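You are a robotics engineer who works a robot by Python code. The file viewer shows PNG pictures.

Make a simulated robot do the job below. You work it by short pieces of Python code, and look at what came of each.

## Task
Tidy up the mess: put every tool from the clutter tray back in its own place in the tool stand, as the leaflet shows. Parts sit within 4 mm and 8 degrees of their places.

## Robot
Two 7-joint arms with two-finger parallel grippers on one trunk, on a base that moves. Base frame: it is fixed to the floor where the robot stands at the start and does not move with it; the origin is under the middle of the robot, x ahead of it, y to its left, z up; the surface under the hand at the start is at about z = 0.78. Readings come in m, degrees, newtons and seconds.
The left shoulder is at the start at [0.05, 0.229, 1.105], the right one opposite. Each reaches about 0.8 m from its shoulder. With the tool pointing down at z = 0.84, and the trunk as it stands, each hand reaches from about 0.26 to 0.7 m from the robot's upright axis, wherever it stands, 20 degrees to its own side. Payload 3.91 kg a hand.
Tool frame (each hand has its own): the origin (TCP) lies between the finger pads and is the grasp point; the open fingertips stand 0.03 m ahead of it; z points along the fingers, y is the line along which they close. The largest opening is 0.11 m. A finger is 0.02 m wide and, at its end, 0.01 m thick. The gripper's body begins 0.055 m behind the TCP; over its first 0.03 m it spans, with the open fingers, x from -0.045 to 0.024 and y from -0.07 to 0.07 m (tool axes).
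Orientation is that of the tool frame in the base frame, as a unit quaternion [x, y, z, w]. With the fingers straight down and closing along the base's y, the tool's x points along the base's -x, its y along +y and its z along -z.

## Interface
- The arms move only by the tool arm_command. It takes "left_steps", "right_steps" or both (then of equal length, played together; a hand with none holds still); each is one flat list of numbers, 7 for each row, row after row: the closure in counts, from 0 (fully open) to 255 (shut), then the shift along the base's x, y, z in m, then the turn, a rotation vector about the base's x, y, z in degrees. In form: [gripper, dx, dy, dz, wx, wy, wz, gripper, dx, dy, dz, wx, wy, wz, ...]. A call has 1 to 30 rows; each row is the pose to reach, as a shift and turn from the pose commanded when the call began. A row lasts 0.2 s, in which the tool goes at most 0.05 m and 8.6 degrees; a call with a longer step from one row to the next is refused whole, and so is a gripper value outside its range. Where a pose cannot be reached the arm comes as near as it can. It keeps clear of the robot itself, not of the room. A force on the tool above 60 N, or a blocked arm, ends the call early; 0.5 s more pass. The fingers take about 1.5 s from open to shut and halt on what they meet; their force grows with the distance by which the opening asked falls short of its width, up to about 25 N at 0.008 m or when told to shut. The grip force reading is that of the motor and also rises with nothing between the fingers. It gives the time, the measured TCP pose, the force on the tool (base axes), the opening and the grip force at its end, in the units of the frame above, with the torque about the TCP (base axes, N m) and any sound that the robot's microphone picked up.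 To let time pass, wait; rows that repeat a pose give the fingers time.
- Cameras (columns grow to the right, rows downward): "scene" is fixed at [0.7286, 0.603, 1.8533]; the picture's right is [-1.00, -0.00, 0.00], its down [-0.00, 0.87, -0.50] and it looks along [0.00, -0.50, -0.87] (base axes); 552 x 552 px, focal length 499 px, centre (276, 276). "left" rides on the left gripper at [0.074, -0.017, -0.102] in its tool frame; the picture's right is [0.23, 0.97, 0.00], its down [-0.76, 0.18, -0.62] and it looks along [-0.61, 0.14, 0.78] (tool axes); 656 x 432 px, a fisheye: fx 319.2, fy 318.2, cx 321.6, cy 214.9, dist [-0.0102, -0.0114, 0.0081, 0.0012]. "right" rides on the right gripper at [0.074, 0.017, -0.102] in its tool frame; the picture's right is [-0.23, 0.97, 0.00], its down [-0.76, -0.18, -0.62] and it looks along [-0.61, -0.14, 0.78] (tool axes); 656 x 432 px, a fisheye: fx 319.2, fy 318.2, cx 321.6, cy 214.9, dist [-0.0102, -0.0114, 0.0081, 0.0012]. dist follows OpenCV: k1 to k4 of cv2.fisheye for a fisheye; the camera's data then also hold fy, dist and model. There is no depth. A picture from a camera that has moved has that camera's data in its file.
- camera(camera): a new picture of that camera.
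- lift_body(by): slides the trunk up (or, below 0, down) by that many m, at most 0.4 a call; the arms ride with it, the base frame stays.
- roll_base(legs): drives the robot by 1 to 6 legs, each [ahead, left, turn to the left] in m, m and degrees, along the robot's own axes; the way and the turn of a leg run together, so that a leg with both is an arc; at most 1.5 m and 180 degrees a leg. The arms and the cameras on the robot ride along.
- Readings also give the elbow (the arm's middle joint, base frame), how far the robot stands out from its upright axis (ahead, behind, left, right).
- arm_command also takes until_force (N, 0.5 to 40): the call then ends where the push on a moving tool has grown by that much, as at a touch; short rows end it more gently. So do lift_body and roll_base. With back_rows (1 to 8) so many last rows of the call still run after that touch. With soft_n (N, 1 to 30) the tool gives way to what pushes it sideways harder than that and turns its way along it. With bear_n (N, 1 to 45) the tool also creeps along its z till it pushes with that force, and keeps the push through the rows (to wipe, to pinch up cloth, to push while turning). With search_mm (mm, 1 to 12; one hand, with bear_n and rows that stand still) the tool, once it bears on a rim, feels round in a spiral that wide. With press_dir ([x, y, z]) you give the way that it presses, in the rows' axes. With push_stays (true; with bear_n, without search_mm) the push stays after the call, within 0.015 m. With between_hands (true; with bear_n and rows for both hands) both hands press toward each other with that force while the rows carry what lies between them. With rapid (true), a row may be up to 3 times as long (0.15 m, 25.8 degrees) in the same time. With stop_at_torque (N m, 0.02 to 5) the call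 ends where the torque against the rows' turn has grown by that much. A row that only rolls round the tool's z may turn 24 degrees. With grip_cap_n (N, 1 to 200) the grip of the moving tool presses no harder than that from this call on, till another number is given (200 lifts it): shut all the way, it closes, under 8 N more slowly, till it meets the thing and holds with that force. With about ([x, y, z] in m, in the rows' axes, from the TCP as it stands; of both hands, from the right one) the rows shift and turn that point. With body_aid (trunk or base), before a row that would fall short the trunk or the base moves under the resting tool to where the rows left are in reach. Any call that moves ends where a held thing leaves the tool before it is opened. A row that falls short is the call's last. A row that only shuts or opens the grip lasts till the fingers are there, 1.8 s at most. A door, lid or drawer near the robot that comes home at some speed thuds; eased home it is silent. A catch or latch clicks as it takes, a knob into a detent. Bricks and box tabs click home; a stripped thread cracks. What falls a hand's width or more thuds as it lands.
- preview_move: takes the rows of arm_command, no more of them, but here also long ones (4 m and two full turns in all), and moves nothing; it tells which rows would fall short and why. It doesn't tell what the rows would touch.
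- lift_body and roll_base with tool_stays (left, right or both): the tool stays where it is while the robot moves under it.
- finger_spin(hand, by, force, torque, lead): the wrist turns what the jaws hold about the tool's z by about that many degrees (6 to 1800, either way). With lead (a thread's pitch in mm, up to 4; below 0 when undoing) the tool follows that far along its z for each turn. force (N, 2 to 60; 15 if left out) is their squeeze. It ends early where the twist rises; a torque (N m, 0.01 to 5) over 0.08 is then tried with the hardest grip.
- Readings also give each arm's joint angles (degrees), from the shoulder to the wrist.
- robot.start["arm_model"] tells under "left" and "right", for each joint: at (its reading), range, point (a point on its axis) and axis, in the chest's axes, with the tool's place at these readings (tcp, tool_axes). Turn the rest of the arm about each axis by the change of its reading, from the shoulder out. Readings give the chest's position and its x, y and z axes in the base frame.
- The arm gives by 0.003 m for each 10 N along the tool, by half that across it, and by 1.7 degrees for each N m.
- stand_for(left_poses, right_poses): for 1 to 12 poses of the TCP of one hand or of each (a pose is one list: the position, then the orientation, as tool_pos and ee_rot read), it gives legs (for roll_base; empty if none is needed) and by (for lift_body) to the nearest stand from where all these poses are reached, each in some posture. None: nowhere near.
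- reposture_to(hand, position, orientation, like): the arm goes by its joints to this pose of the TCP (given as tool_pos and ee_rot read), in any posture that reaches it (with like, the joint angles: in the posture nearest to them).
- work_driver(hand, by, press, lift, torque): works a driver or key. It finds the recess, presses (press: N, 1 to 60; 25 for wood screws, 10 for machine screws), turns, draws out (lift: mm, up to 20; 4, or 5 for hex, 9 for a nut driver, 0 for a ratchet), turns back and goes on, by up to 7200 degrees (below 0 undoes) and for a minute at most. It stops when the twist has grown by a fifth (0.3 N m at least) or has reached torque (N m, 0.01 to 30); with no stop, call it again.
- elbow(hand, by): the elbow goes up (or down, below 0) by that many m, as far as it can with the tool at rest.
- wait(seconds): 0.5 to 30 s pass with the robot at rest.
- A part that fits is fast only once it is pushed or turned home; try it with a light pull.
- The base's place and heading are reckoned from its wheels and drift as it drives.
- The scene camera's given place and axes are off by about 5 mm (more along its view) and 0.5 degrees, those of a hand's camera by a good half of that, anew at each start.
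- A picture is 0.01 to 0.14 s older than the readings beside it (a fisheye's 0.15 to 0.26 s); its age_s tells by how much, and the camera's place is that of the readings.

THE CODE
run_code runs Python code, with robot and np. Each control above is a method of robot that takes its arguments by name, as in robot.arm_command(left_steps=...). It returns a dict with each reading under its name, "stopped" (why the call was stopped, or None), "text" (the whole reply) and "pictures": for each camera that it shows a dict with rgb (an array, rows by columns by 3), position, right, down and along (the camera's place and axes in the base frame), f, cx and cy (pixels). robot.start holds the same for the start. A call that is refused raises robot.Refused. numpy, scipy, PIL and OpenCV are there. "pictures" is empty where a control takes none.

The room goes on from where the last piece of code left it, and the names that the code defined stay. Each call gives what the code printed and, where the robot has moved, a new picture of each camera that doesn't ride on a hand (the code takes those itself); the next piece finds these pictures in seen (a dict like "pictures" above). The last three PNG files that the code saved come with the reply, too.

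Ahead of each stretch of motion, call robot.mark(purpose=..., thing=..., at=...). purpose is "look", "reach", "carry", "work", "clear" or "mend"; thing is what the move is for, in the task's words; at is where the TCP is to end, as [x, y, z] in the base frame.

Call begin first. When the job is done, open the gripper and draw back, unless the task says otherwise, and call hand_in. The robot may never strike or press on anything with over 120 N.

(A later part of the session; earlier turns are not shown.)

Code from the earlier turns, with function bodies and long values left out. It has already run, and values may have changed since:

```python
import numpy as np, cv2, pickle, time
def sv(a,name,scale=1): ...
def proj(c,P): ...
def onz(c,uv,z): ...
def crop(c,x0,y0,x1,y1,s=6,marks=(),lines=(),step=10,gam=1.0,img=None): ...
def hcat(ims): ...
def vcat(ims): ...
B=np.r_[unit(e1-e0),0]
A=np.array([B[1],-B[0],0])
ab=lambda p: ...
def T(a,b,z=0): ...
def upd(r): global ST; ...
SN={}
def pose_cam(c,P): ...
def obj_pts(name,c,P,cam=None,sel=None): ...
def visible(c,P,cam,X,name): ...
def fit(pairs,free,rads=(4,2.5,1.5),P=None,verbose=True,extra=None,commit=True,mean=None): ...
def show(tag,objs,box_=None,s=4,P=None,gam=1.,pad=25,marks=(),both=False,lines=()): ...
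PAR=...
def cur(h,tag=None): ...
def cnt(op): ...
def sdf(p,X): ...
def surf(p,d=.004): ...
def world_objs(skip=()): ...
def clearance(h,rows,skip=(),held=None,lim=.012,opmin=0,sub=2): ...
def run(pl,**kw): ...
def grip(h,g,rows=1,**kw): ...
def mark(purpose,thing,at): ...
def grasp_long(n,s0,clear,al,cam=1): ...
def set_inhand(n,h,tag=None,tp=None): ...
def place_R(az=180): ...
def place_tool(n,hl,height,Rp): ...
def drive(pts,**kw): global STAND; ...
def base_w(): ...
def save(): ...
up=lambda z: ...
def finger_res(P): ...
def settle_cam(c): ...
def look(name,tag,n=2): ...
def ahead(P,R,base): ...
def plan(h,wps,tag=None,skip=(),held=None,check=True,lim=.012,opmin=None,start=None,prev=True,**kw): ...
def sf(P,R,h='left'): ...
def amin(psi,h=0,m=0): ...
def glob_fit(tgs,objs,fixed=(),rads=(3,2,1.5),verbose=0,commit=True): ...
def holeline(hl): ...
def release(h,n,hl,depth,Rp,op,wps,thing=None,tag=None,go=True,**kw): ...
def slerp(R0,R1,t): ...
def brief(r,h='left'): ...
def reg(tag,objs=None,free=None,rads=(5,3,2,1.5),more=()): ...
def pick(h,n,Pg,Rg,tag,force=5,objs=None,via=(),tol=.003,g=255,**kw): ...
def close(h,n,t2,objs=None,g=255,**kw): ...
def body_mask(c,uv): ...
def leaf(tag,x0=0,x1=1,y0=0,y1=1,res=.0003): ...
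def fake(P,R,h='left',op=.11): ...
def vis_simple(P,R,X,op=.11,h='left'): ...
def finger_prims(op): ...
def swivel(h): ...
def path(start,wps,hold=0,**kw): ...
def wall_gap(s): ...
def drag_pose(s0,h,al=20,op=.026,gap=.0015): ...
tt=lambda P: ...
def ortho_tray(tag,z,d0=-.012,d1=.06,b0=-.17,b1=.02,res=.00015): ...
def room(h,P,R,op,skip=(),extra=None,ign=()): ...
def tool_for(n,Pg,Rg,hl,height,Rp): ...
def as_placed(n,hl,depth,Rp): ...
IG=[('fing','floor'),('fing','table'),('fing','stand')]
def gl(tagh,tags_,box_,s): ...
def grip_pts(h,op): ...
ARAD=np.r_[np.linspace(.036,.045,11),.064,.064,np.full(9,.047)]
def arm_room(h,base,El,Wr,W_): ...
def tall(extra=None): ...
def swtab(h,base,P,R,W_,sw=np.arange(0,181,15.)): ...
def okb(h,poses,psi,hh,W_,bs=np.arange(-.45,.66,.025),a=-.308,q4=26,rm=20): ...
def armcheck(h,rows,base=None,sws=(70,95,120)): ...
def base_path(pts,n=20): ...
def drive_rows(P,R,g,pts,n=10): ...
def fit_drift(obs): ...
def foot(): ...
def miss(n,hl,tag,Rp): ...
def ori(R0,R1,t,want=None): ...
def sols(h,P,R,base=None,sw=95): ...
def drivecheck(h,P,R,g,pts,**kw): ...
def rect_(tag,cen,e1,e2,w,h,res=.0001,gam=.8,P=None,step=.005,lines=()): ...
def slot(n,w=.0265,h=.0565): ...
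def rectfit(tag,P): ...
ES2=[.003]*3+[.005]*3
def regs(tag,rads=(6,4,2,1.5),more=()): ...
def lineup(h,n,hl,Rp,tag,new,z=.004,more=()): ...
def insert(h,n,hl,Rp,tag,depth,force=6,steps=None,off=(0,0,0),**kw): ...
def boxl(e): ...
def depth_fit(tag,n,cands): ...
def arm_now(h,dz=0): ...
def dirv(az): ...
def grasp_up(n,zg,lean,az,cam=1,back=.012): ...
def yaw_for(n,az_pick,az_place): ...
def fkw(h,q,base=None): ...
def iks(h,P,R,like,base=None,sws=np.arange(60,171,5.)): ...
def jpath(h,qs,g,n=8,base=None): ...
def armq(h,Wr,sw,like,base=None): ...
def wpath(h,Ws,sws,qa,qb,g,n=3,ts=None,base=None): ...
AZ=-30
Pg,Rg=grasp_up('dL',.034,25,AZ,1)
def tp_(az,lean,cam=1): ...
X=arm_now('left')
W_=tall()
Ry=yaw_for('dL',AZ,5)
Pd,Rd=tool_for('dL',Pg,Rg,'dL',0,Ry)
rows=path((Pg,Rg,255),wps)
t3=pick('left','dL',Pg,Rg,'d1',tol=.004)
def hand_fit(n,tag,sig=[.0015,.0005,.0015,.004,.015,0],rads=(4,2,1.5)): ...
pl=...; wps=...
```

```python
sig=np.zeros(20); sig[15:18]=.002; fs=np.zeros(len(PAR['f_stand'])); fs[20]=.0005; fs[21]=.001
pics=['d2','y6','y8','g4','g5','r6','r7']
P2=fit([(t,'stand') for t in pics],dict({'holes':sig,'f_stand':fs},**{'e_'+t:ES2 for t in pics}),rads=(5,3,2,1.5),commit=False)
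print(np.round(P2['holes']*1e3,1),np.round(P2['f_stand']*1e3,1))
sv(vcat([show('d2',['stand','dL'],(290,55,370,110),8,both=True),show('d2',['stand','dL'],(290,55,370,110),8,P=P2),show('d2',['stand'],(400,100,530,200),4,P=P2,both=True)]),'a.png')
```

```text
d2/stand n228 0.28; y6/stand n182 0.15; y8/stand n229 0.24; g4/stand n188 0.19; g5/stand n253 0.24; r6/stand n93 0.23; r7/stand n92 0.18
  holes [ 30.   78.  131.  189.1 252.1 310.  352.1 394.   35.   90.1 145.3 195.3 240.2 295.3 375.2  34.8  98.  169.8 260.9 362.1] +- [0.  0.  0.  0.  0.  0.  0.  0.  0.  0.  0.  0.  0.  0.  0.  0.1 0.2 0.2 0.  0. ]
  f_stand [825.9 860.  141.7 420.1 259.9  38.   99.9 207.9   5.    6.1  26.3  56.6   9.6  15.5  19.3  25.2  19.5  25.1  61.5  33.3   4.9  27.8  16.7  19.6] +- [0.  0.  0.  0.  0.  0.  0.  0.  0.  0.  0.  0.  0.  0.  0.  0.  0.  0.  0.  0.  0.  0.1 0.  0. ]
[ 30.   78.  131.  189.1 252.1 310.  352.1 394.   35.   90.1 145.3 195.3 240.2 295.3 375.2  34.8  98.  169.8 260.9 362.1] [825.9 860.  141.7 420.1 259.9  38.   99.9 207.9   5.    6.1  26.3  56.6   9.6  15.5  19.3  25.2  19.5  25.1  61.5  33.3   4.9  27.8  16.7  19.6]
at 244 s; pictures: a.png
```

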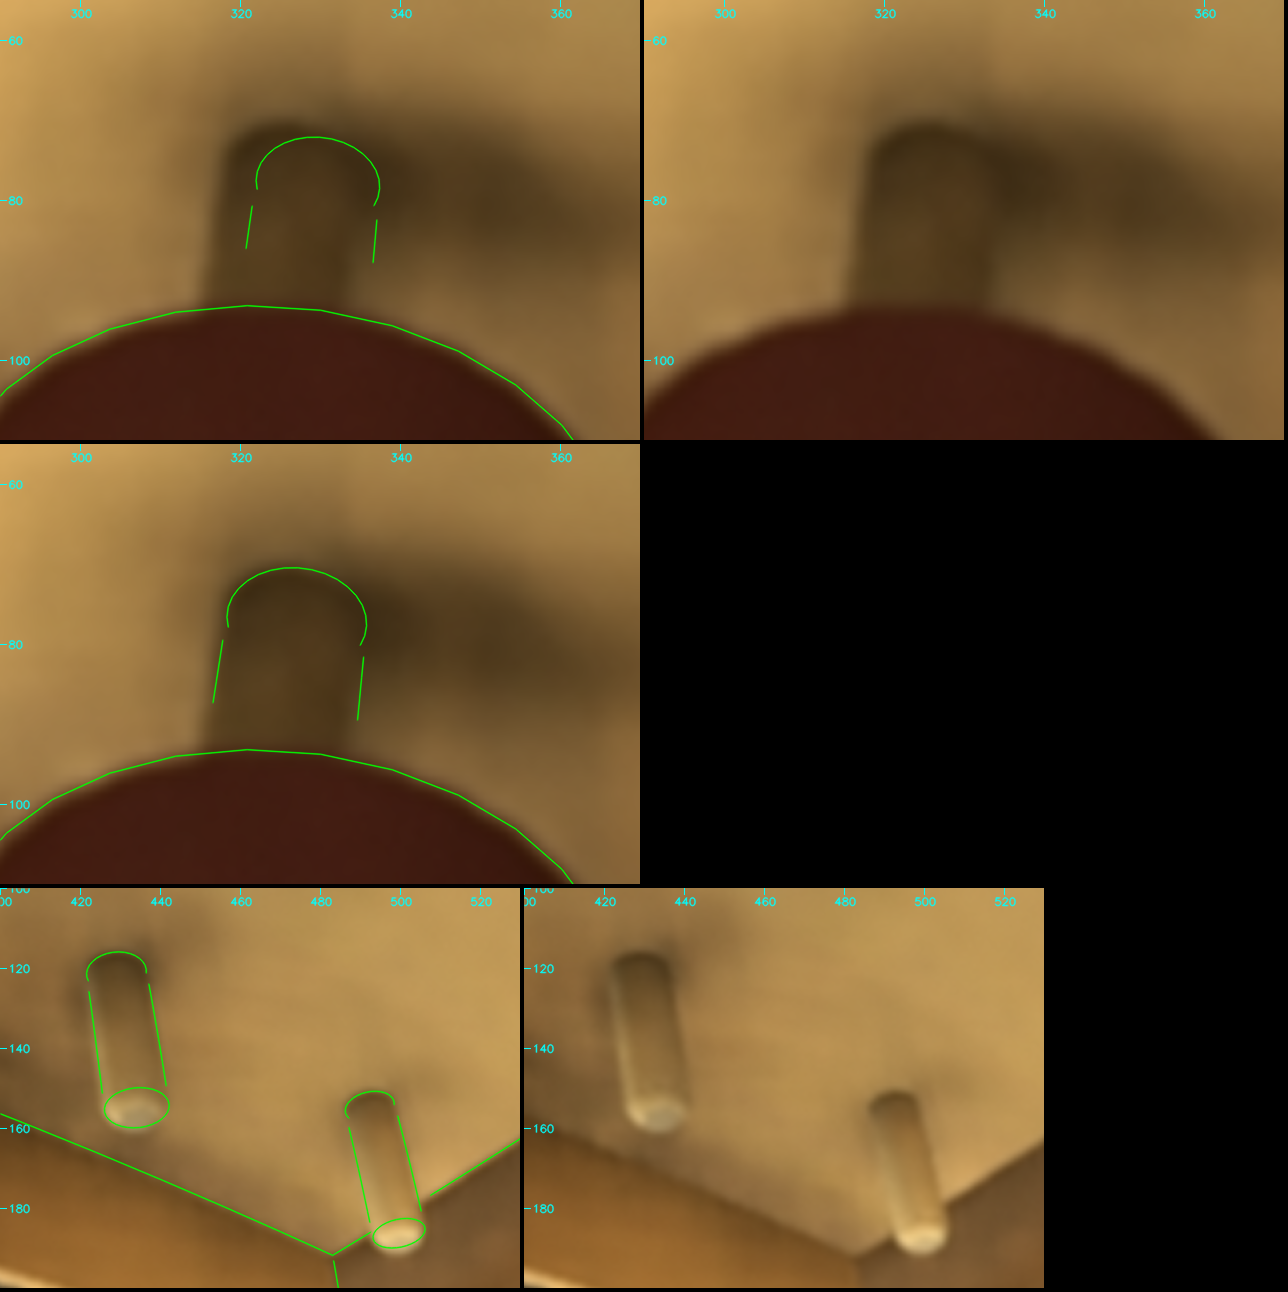

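```python
PAR.update(P2); PAR['holes'][15:18]=[.0349,.098,.1701]; PAR['f_stand'][20]=.005; PAR['f_stand'][21]=.0285
regs('d2',rads=(3,2,1.5)); miss('dL','dL','d2',Ry)
PEG=[.0335,.0315,.0295,.027,.023,.018,.013,.008,.004,.001,-.001,-.003]
r=insert('left','dL','dL',Ry,'d2',0,force=6,steps=PEG)
look('left','d3',3); PAR['e_d3']=PAR['e_d2'].copy(); regs('d3'); miss('dL','dL','d3',Ry); sv(show('d3',['stand','dL'],(0,0,656,300),2),'a.png')
```

```text
d2/stand n236 0.28
  e_d2 [ 1.3 -0.4 -0.5 -0.5 -3.1  0.2] +- [0.2 0.2 0.1 0.8 1.6 0.9]
foot - hole (u,v,z) mm [-2.64  0.81 36.08] turn deg [ 0.3   0.37 -0.11]
clear: all over 8 mm (5 rows)
stop: stopped in row 12 (left hand): the force on the tool changed by as much as was asked; the  | t 246.8 pos [0.7641, 0.282, 0.8771] F [-0.8, 0.6, 1.1] T [-0.04, 0.03, 0.0] open 0.0384 grip 25.3 q [44.7, 112.6, -115.6, 91.3, 20.5, 4.4, 96.1] chest z 1.2464
  off target mm [-1.2 -1.4  4.5] deg [ 0.16  0.33 -0.14]
foot height mm 1.5
d3/stand n228 0.25
  e_d3 [ 0.6  0.5 -0.5 -1.2 -2.8  1.1] +- [0.1 0.1 0.1 0.7 1.4 0.9]
foot - hole (u,v,z) mm [ 1.03 -0.43  1.14] turn deg [-0.12  0.06 -0.11]
at 247 s; pictures: scene, a.png
```

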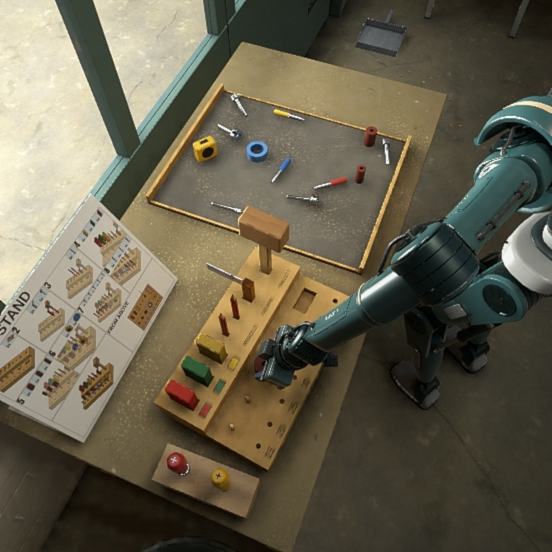

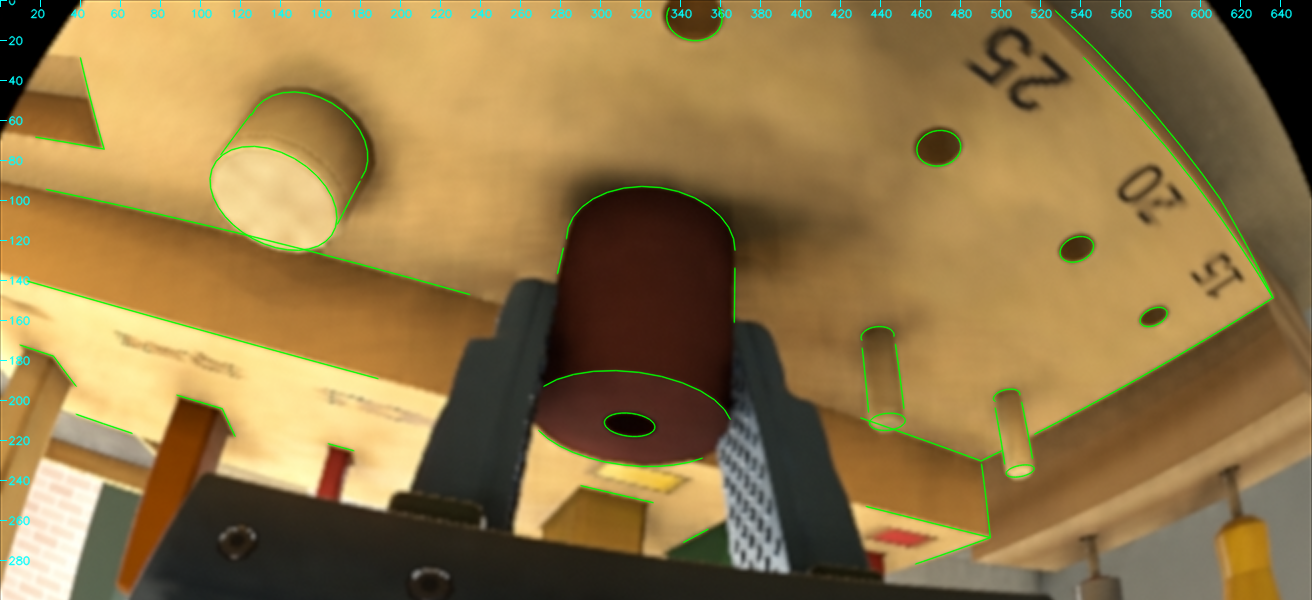

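```python
r=release('left','dL','dL',0,Ry,.054,[up(.04)-A*.01],'large sanding drum'); save()
def best_pics(n,k=6,minpts=20):
    o=[]
    for t,c in SN.items():
        if c['name']=='scene' or c.get('where',{}).get(n)!='tray' or t[0] in 'L': continue
        try:
            cam=pose_cam(c,PAR); X,Tn,Vi=obj_pts(n,c,PAR,cam); ok=Vi&visible(c,PAR,cam,X,n)
        except Exception: continue
        if ok.sum()>=max(minpts,.8*Vi.sum()): o.append((round(float(np.linalg.norm(cam['position']-X.mean(0))),3),t))
    return sorted(o)[:k]
for n in ('bitA','bitB','bitC','bitD','bitE','nR','nY','nB'): print(n,best_pics(n,10))
```

```text
clear: fing-dL 4.1@1 (5 rows)
stop: None | t 248.5 pos [0.7545, 0.2859, 0.9164] F [0.1, 0.1, 0.6] T [0.01, -0.05, 0.02] open 0.0535 grip 0.1 q [35.6, 118.9, -107.7, 97.0, 20.5, 6.0, 97.5] chest z 1.2465
  off target mm [-0.2  0.4 -0.7] deg [-0.02  0.03  0.13]
bitA [(0.296, 'd1d'), (0.297, 'd1dg'), (0.31, 'd1'), (0.407, 'sq7'), (0.417, 'sq10'), (0.429, 'g1'), (0.442, 'ma3'), (0.449, 'ma1'), (0.462, 'pn1d'), (0.462, 'pn1dg')]
bitB [(0.141, 'pf5'), (0.145, 'pf4'), (0.147, 'pf6g'), (0.148, 'pf6'), (0.149, 'pf3'), (0.174, 'pf2'), (0.441, 'y1'), (0.487, 'g1'), (0.624, 'sq7'), (0.648, 'ma3')]
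bitC [(0.794, 'ma2'), (0.839, 'lf1'), (0.931, 'R2'), (0.933, 'R3'), (1.037, 'y3')]
bitD [(0.187, 'sq3'), (0.414, 'R0'), (0.489, 'y2'), (0.506, 'R1'), (0.563, 'R4'), (0.598, 'y1'), (0.629, 'R2'), (0.63, 'R3'), (0.683, 'sq7'), (0.72, 'g1')]
bitE [(0.285, 'pn1'), (0.3, 'ma1'), (0.336, 'sq3'), (0.364, 'g2d'), (0.365, 'g2dg'), (0.385, 'g2'), (0.433, 'pf5'), (0.439, 'pf4'), (0.447, 'pf3'), (0.448, 'pf6g')]
nR [(0.298, 'y2d'), (0.298, 'y2dg'), (0.303, 'ma1'), (0.32, 'y2'), (0.447, 'g2'), (0.543, 'ma3'), (0.563, 'R1'), (0.572, 'g1'), (0.585, 'sq9'), (0.588, 'sq8')]
nY [(0.232, 'r2'), (0.508, 'y1'), (0.573, 'sq6'), (0.591, 'g1'), (0.676, 'R1'), (0.759, 'ma2'), (0.808, 'R2'), (0.809, 'R3')]
nB [(0.205, 'y2dg'), (0.206, 'y2d'), (0.238, 'y2'), (0.287, 'sq4'), (0.287, 'sq5'), (0.3, 'sq2'), (0.303, 'sq3'), (0.313, 'sq1'), (0.314, 'pf5'), (0.318, 'g2d')]
at 248 s; pictures: scene
```

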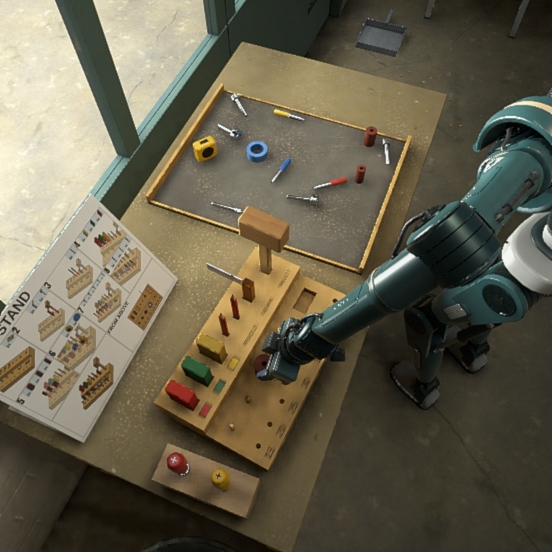

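```python
def tile(n,tags,size=320,both=False,P=None,gam=.9):
    ims=[]
    for t in tags:
        c=SN[t]; cam=pose_cam(c,P or PAR); X=obj_pts(n,c,P or PAR,cam)[0]; uv=proj(cam,X); m=(uv.min(0)+uv.max(0))/2; w=(uv.max(0)-uv.min(0)).max()/2*1.15+6
        b=np.r_[m-w,m+w]; a=show(t,[n],b,size/(2*w),P=P,gam=gam)[:size-1,:size-1].copy(); cv2.putText(a,t+' '+n,(30,size-10),0,.5,(0,255,255),1)
        ims.append(vcat([a,crop(c,*b,size/(2*w),gam=gam,step=0)[:size-1,:size-1]]) if both else a)
    return hcat(ims)
sv(vcat([tile('bitB',['pf5','pf2','g1','y1'],both=True),tile('bitD',['sq3','R0','y2','g1'],both=True)]),'a.png')
sv(vcat([tile('bitA',['d1','sq7','g1','ma1'],both=True),tile('bitE',['pn1','ma1','g2','g1'],both=True)]),'b.png')
```

```text
at 248 s; pictures: a.png, b.png
```

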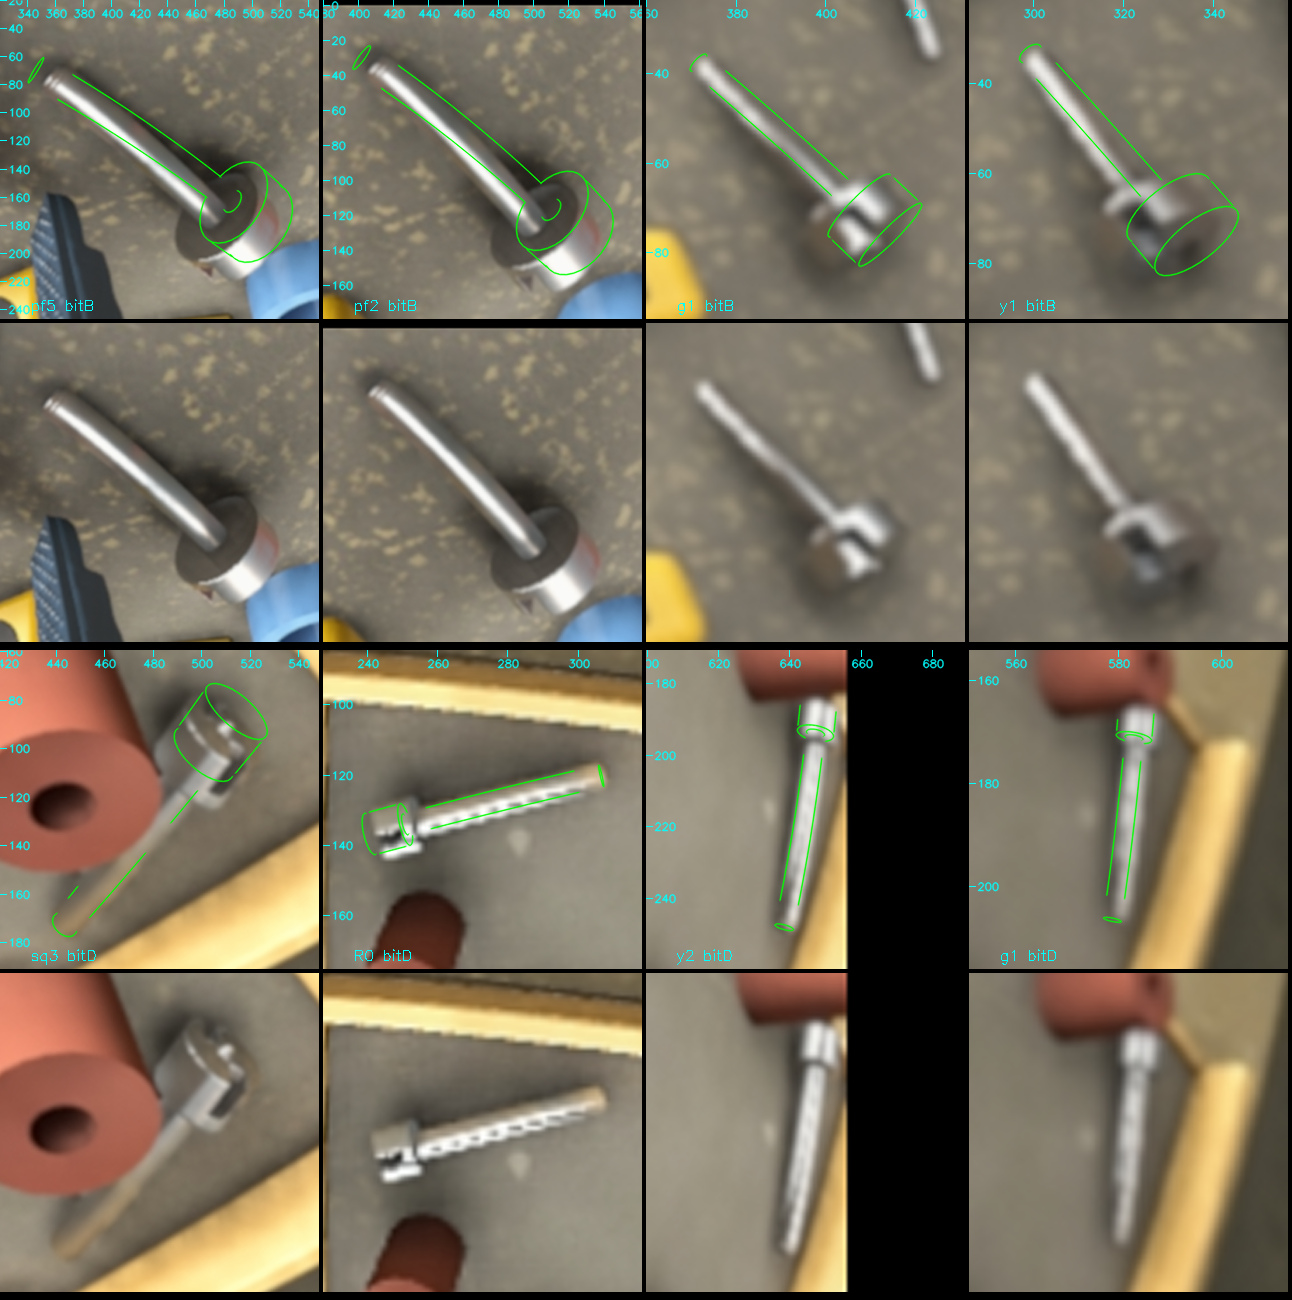

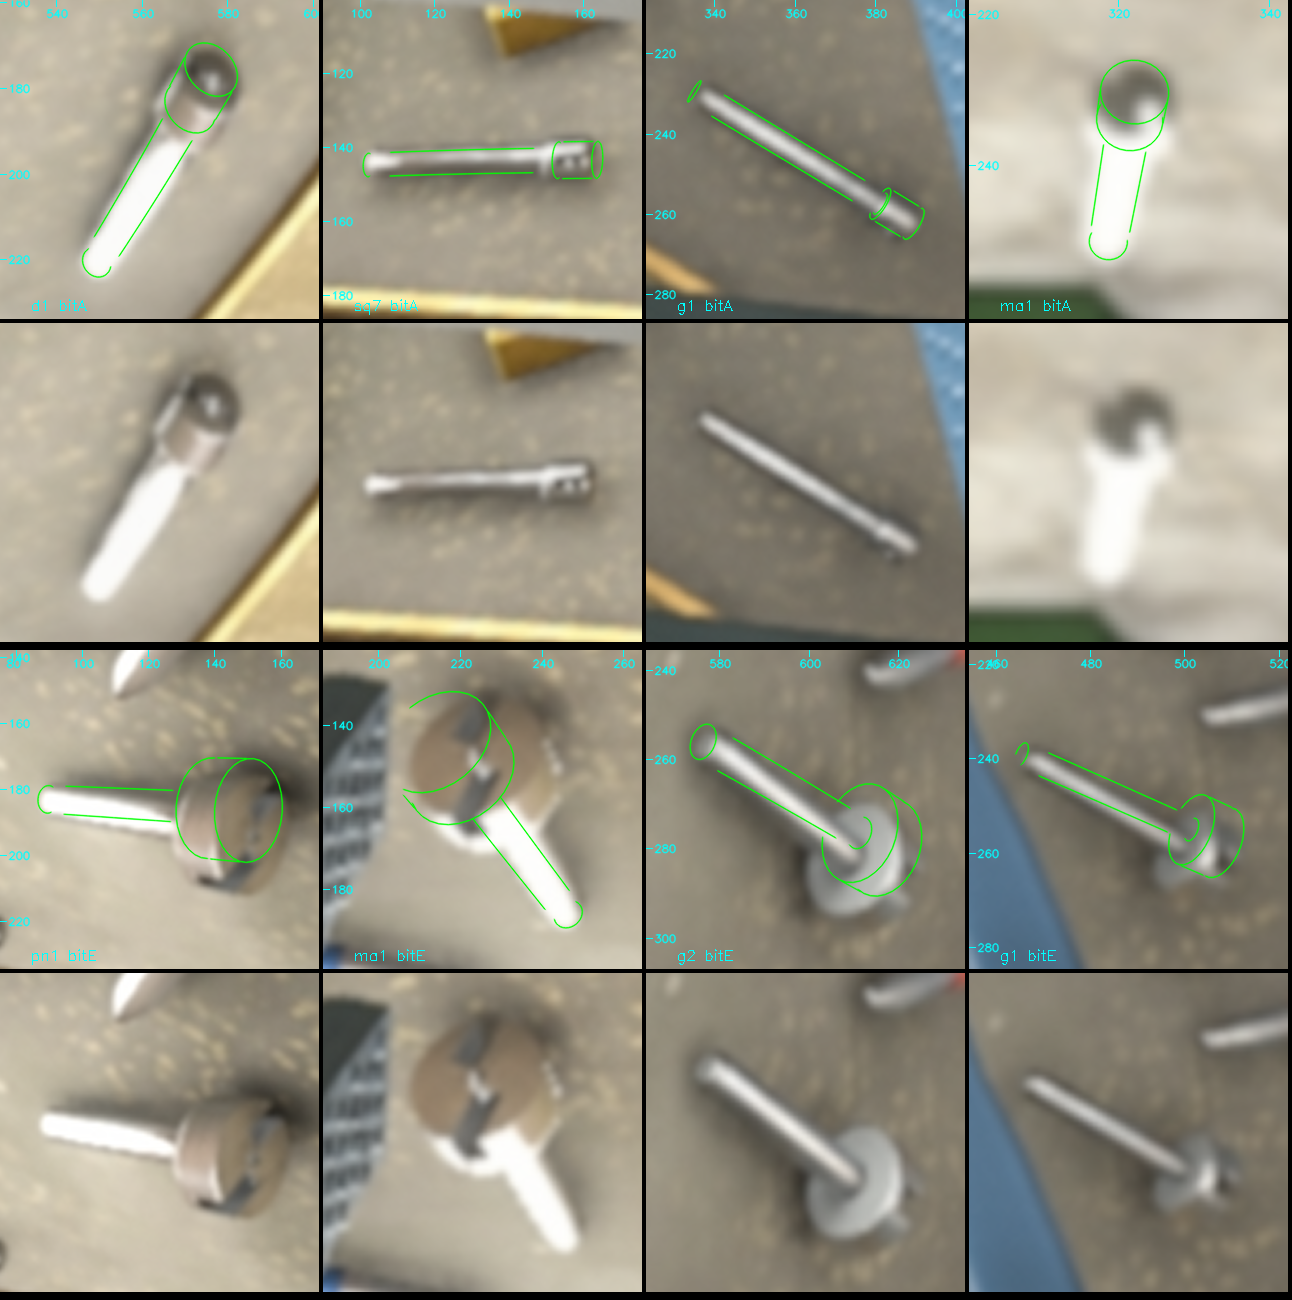

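```python
PAR['bit']=np.array([.069,.016,.004])
for n,r_ in (('bitA',.0075),('bitD',.010),('bitC',.0125),('bitE',.015),('bitB',.0175)): PAR['f_'+n]=np.array([r_])
def init_long(n,t,e,j,zj):
    cam=pose_cam(SN[t],PAR); a=onz(cam,e,PAR['zf'][0]+.004); b=onz(cam,j,PAR['zf'][0]+zj); d=b-a; print(n,'len',round(np.linalg.norm(d)*1e3,1)); PAR['p_'+n]=np.r_[a[:2],np.arctan2(d[1],d[0])]
init_long('bitB','pf5',(355,75),(476,174),.0175); init_long('bitE','g2',(577,256),(609,282),.015); init_long('bitD','R0',(307,120),(254,134),.01); init_long('bitA','sq7',(101,144),(148,142),.0075)
VW={'bitB':['pf5','pf4','pf2','pf6','g1','y1'],'bitD':['sq3','R0','y2','g1','R1'],'bitA':['d1','d1d','sq7','g1','ma1'],'bitE':['pn1','ma1','g2','g2d','g1','sq3']}
fr={'bit':[.003,.003,.0003]}
for n in VW: fr['p_'+n]=[.002,.002,.03]; fr['f_'+n]=[.001]
P2=fit([(t,n) for n in VW for t in VW[n]],fr,rads=(4,3,2,1.5),commit=False)
sv(vcat([tile(n,VW[n][:4],P=P2) for n in VW]),'a.png')
```

```text
bitB len 69.8
bitE len 67.1
bitD len 70.0
bitA len 69.3
pf5/bitB n61 0.36; pf4/bitB n60 0.44; pf2/bitB n51 0.47; pf6/bitB n57 0.41; g1/bitB n60 0.54; y1/bitB n49 0.55; sq3/bitD n40 0.37; R0/bitD n73 0.49; y2/bitD n42 0.57; g1/bitD n50 0.79; R1/bitD n77 0.31; d1/bitA n59 0.29; d1d/bitA n53 0.34; sq7/bitA n56 0.85; g1/bitA n49 0.95; ma1/bitA n64 0.66; pn1/bitE n62 0.62; ma1/bitE n52 0.92; g2/bitE n59 0.59; g2d/bitE n53 0.49; g1/bitE n59 0.50; sq3/bitE n38 0.41
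  bit [69.9 13.9  3.8] +- [0.2 0.2 0.1]
  p_bitB [ 917.1 -503.1 2384.8] +- [0.1 0.1 2.2]
  f_bitB [16.8] +- [0.1]
  p_bitD [  435.9  -352.2 -1575. ] +- [0.4 0.2 5.3]
  f_bitD [9.] +- [0.1]
  p_bitA [ 916.8 -212.2 2816.4] +- [0.3 0.3 4.3]
  f_bitA [6.4] +- [0.1]
  p_bitE [ 717.7 -235.9 2885.4] +- [0.2 0.2 4.2]
  f_bitE [14.3] +- [0.1]
at 248 s; pictures: a.png
```

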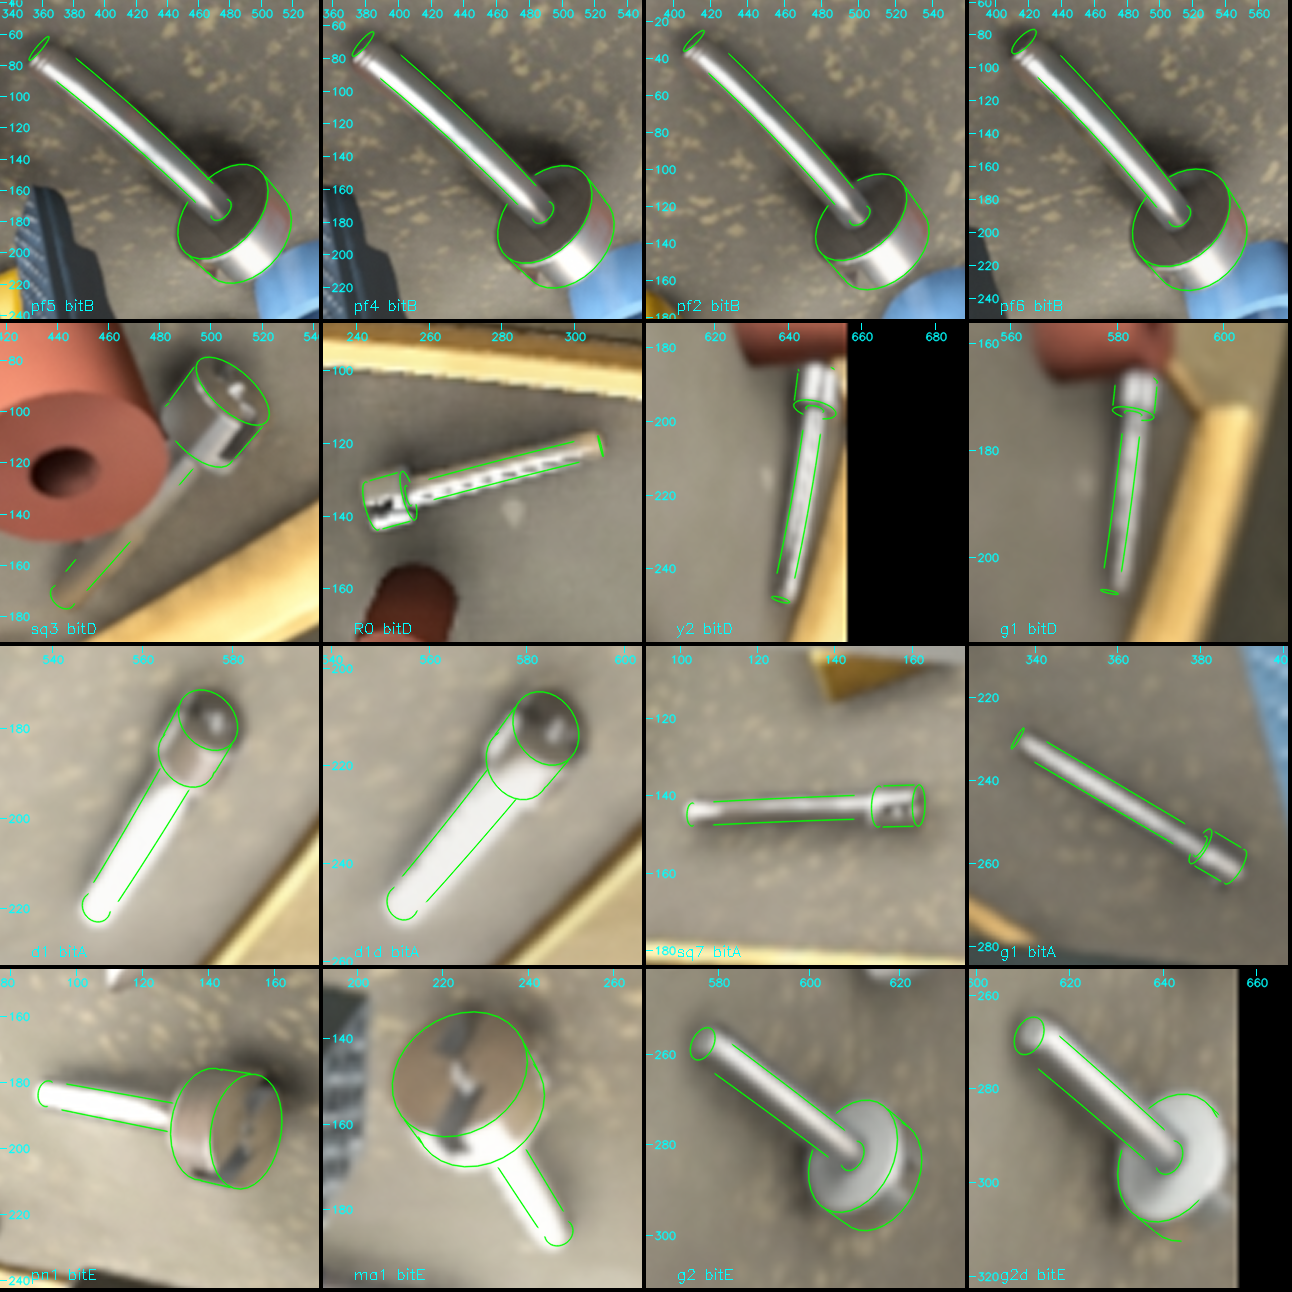

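```python
PAR.update(P2); PAR['bit']=np.array([.07,.014,.004])
for n,r_ in (('bitA',.0069),('bitD',.0094),('bitC',.012),('bitE',.0145),('bitB',.017)): PAR['f_'+n]=np.array([r_])
W_=tall()
for az in (-40,-55,-70,-85):
  for zg in (.034,.038):
    Pg,Rg=grasp_up('dM',zg,25,az,1); t=swtab('left',base_w(),Pg,Rg,W_,np.array([70.,90,110])); print(az,zg,room('left',Pg,Rg,.05,skip=('dM',),ign=IG),np.round(t[0]),np.round(t[1]),np.round(t[2]))
for az2 in (0,10,20):
    Pd,Rd=tool_for('dM',Pg,Rg,'dM',0,yaw_for('dM',az,az2)); print(az2,room('left',Pd,Rd,.044,skip=('dM',))); sols('left',Pd,Rd,sw=140)
```

```text
-40 0.034 (15.0, 'fing', 'bitD') 83.0 [45. 44. 27.] [138. 156. 194.]
-40 0.038 (16.7, 'fing', 'bitD') 83.0 [45. 45. 27.] [137. 155. 198.]
-55 0.034 (6.7, 'fing', 'bitD') 83.0 [47. 47. 27.] [123. 140. 189.]
-55 0.038 (8.7, 'fing', 'bitD') 84.0 [48. 47. 27.] [122. 139. 189.]
-70 0.034 (4.1, 'fing', 'bitD') 82.0 [49. 49. 28.] [115. 129. 177.]
-70 0.038 (7.0, 'fing', 'bitD') 83.0 [49. 49. 28.] [114. 129. 178.]
-85 0.034 (6.4, 'fing', 'bitD') 79.0 [50. 50. 29.] [112. 125. 171.]
-85 0.038 (9.1, 'fing', 'bitD') 80.0 [50. 50. 29.] [111. 125. 171.]
0 (13.3, 'fing', 'dL')
[[77, 117, -132, 71, 149, -24, -51], [77, 117, -132, 71, -31, 24, 129]]
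10 (11.1, 'fing', 'dL')
[[75, 117, -130, 75, 136, -19, -29], [75, 117, -130, 75, -44, 19, 151]]
20 (10.1, 'fing', 'dL')
[[73, 117, -128, 78, 115, -16, 2], [73, 117, -128, 78, -65, 16, -178]]
at 248 s; pictures: none, as the robot has not moved
```

```python
def front_route(p,R,P1,R1,g,a1=.115,z1=.94,bs=(.46,.30,.12)):
    """waypoints along the front of the mallet between p and P1, turning evenly"""
    b0,b1=ab(p)[1],ab(P1)[1]; out=[]
    for b in sorted([b for b in bs if min(b0,b1)+.05<b<max(b0,b1)-.05],reverse=bool(b0>b1)):
        out.append((T(a1+(.0 if .2<b<.4 else .015),b,z1),ori(R,R1,float(np.clip((b-b0)/(b1-b0)*1.15,0,1))),g))
    return out
AZ=-35; Pg,Rg=grasp_up('dM',.035,25,AZ,1); g=cnt(.052); p,R=cur('left')
wps=front_route(p,R,Pg,Rg,g,z1=.935)+[(T(.125,-.10,.925),ori(R,Rg,.97),g),(Pg+up(.06)+B*.02,Rg,g),(Pg+up(.035),Rg,g,.7)]
pl=plan('left',wps+[(Pg,Rg,g)],lim=.04); armcheck('left',pl['rows'],sws=(70,100,130))
```

```text
clear: fing-dM 7.1@21, fing-dL 13.5@1, fing-bitD 18.0@23, fing-tray 18.2@23, fing-floor 19.9@23, fing-table 28.0@23, fing-stand 39.8@1 (23 rows)
every row is in reach
arm room by swivel (70, 100, 130) [ 50. 109. 144.] rows [16 15  8] swivel now 159
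at 248 s; pictures: scene
```

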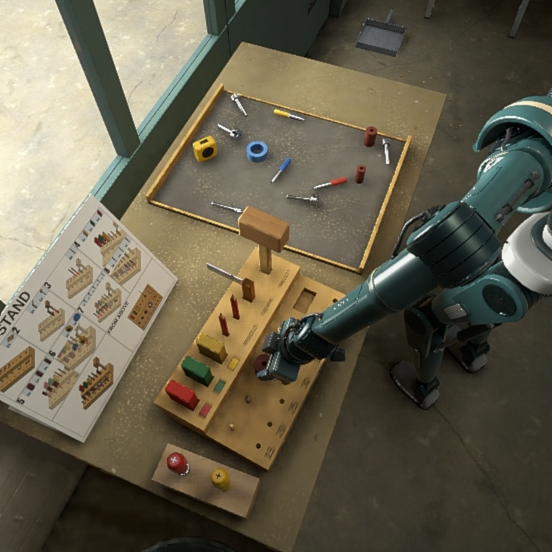

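```python
def go_pick(n,thing,wps,Pg,Rg,tag,objs=None,h='left'):
    pl=plan(h,wps,hold=1,check=False); mark('reach',thing,Pg); r=run(pl); print('swivel',round(swivel(h)))
    look(h,tag,3); reg(tag,objs,free={'e_'+tag:[.002,.002,.0015,.002,.002,.002]},rads=(8,5,3,2)); d=cur(h,tag)[0]-Pg; print('hand - grasp',np.round(d*1e3,1))
    P2=fit([(tag,n)],{'p_'+n:[.003,.003,.01]},rads=(6,3,2),commit=False); sh=P2['p_'+n]-PAR['p_'+n]
    sv(show(tag,[n,'tray'],(0,0,656,300),2),'a.png')
    return (not r['stopped']) and np.abs(sh[:2]).max()<.002 and np.abs(d[:2]).max()<.005
ok=go_pick('dM','medium sanding drum',wps,Pg,Rg,'m1',objs=['tray','dM','bitD','roll'])
if ok:
    t3=pick('left','dM',Pg,Rg,'m1',objs=['tray','dM','bitD'],tol=.004)
    if t3: hand_fit('dM',t3); sv(show(t3,['dM'],(200,60,460,260),2.4,both=True),'b.png')
```

```text
stop: None | t 253.4 pos [0.4943, -0.4132, 0.8756] F [-0.6, 0.3, 0.6] T [-0.01, 0.01, -0.02] open 0.0535 grip 0.1 q [52.4, 21.0, -75.1, 86.9, 33.3, -76.1, 64.3] chest z 1.2465
  off target mm [0.1 0.3 0.2] deg [0.17 0.32 0.41]
swivel 65
m1/tray n28 0.27; m1/dM n60 0.14; m1/bitD n39 0.91; m1/roll n60 0.20
  e_m1 [ 1.5 -0.8 -0.6  0.8 -2.5  0. ] +- [0.2 0.2 0.3 1.8 0.8 0.7]
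hand - grasp [ 1.5 -0.6 34.7]
m1/dM n60 0.11
  p_dM [ 481.6 -436.2   -0. ] +- [ 0.1  0.1 10. ]
clear: fing-dM 9.5@2 (4 rows)
stop: None | t 255.3 pos [0.4928, -0.4124, 0.8423] F [0.5, -0.3, 0.8] T [0.01, -0.02, 0.02] open 0.0535 grip 0.1 q [49.7, 19.8, -76.2, 82.6, 30.8, -71.5, 63.8] chest z 1.2465
  off target mm [-1.4  1.1  1.9] deg [ 0.02  0.31 -0.18]
m1d/tray n36 0.13; m1d/dM n59 0.12; m1d/bitD n38 0.85
  e_m1d [ 1.3 -0.2 -0.2  0.5 -2.7 -0. ] +- [0.2 0.2 0.2 1.8 0.8 0.9]
left to go mm [-0.  -0.8 -1.6]
part shift [0. 0. 0.]
stop: None | t 256.1 pos [0.4929, -0.4122, 0.8422] F [-0.5, 0.1, 0.5] T [0.0, -0.02, 0.0] open 0.0305 grip 25.3 q [49.5, 20.0, -76.3, 83.0, 30.2, -71.3, 64.2] chest z 1.2465
m1dg/tray n37 0.11; m1dg/bitD n32 0.42
  e_m1dg [ 1.7  0.1 -1.   0.7 -2.8 -0.6] +- [0.2 0.5 0.4 1.9 0.9 1.1]
in hand [0.0147 0.     0.0502]
m1dg/dM n38 0.20
  h_dM [-0.3  0.2 -0.5  2.1  1.1  0. ] +- [0.4 0.1 0.5 3.3 6.7 0. ]
at 256 s; pictures: scene, a.png, b.png
```

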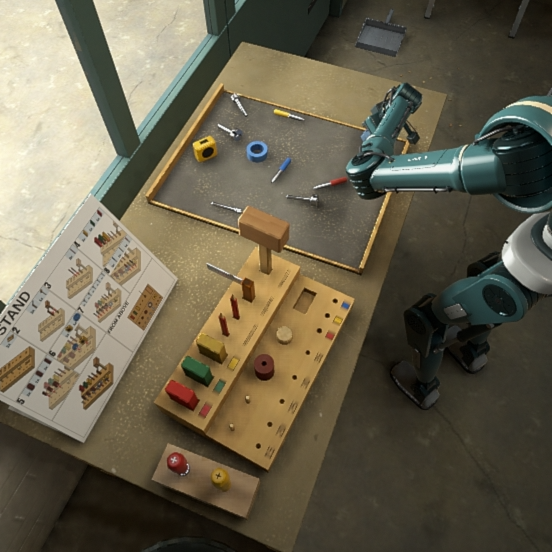

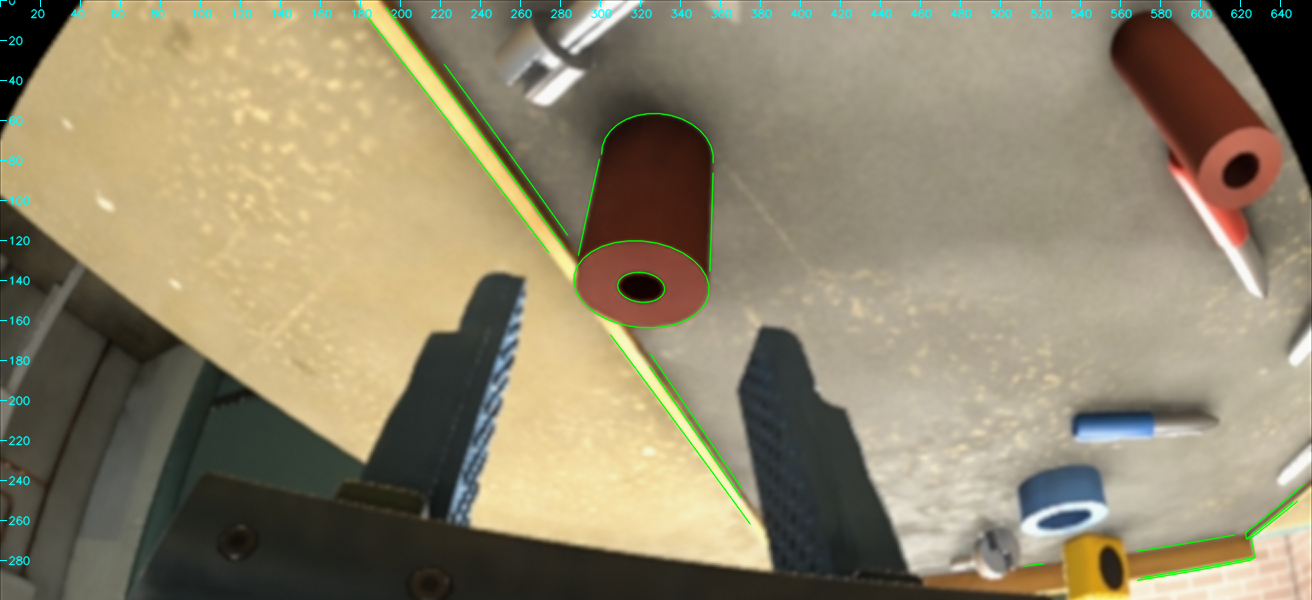

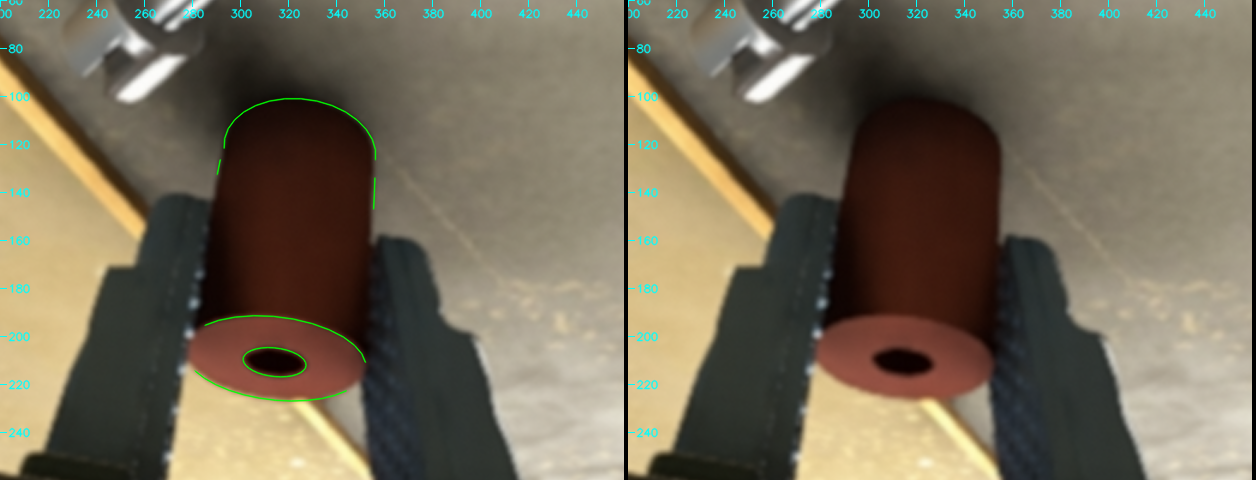

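```python
Ry=yaw_for('dM',AZ,3); p,R=cur('left'); P1,R1=place_tool('dM','dM',.036,Ry)
wps=[(p+up(.06),R,255,.8),(T(.125,-.10,.935),ori(R,R1,.12),255)]+front_route(p,R,P1,R1,255,z1=.945)+[(P1+up(.03)-A*.025-B*.025,R1,255),(P1,R1,255,.5)]
pl=plan('left',wps,held='dM',lim=.04,hold=1); armcheck('left',pl['rows'],sws=(60,80,110))
```

```text
clear: held-floor 4.9@1, held-stand 12.8@26, held-table 13.0@1, held-dL 13.3@24, fing-bitD 19.4@1, held-bitD 19.8@1, fing-dL 23.1@25, held-tray 24.0@1, fing-floor 25.0@1, fing-tray 28.4@1, fing-stand 29.7@27, fing-table 33.1@1 (28 rows)
every row is in reach
arm room by swivel (60, 80, 110) [ 65.  57. 151.] rows [ 7  8 16] swivel now 65
at 256 s; pictures: scene
```

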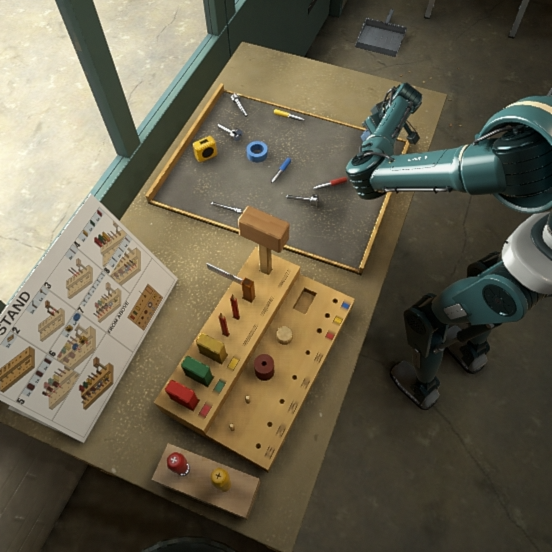

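```python
wps[-2]=(P1+up(.035)-A*.022-B*.012,R1,255); pl=plan('left',wps,held='dM',lim=.02,hold=1)
mark('carry','medium sanding drum',place_tool('dM','dM',0,Ry)[0])
r=run(pl); print(swivel('left')); upd(robot.wait(seconds=.5)); look('left','m2',4); regs('m2',rads=(8,5,3,2,1.5)); P2=fit([('m2','dM')],{'h_dM':[.001,.0005,.001,.004,.01,0]},rads=(3,2),commit=False); dd=miss('dM','dM','m2',Ry)
sv(vcat([show('m2',['stand','dM','dL'],(0,0,656,300),2),show('m2',['stand','dM'],(290,55,370,115),8,both=True)]),'a.png')
```

```text
clear: held-floor 4.9@1, held-table 13.0@1, held-stand 13.2@27, held-dL 19.3@23, fing-bitD 19.4@1, held-bitD 19.8@1 (28 rows)
every row is in reach
stop: None | t 262.0 pos [0.7964, 0.348, 0.9113] F [-0.6, -0.5, 0.2] T [0.01, -0.01, 0.02] open 0.0306 grip 25.0 q [40.3, 112.3, -115.7, 76.8, 19.0, 20.3, 97.8] chest z 1.25
  off target mm [ 0.  -0.6 -1.6] deg [ 0.55  0.08 -0.25]
162.967516393772
m2/stand n161 0.17
  e_m2 [ 0.4 -0.7 -0.3  0.4 -0.1  0.6] +- [0.2 0.2 0.2 1.1 1.9 1.2]
m2/dM n41 0.15
  h_dM [-0.4  0.2 -0.3  3.4  2.1  0. ] +- [0.3 0.1 0.4 3.2 5.9 0. ]
foot - hole (u,v,z) mm [ 0.54  0.95 34.28] turn deg [-0.19  0.51 -0.18]
at 263 s; pictures: scene, a.png
```

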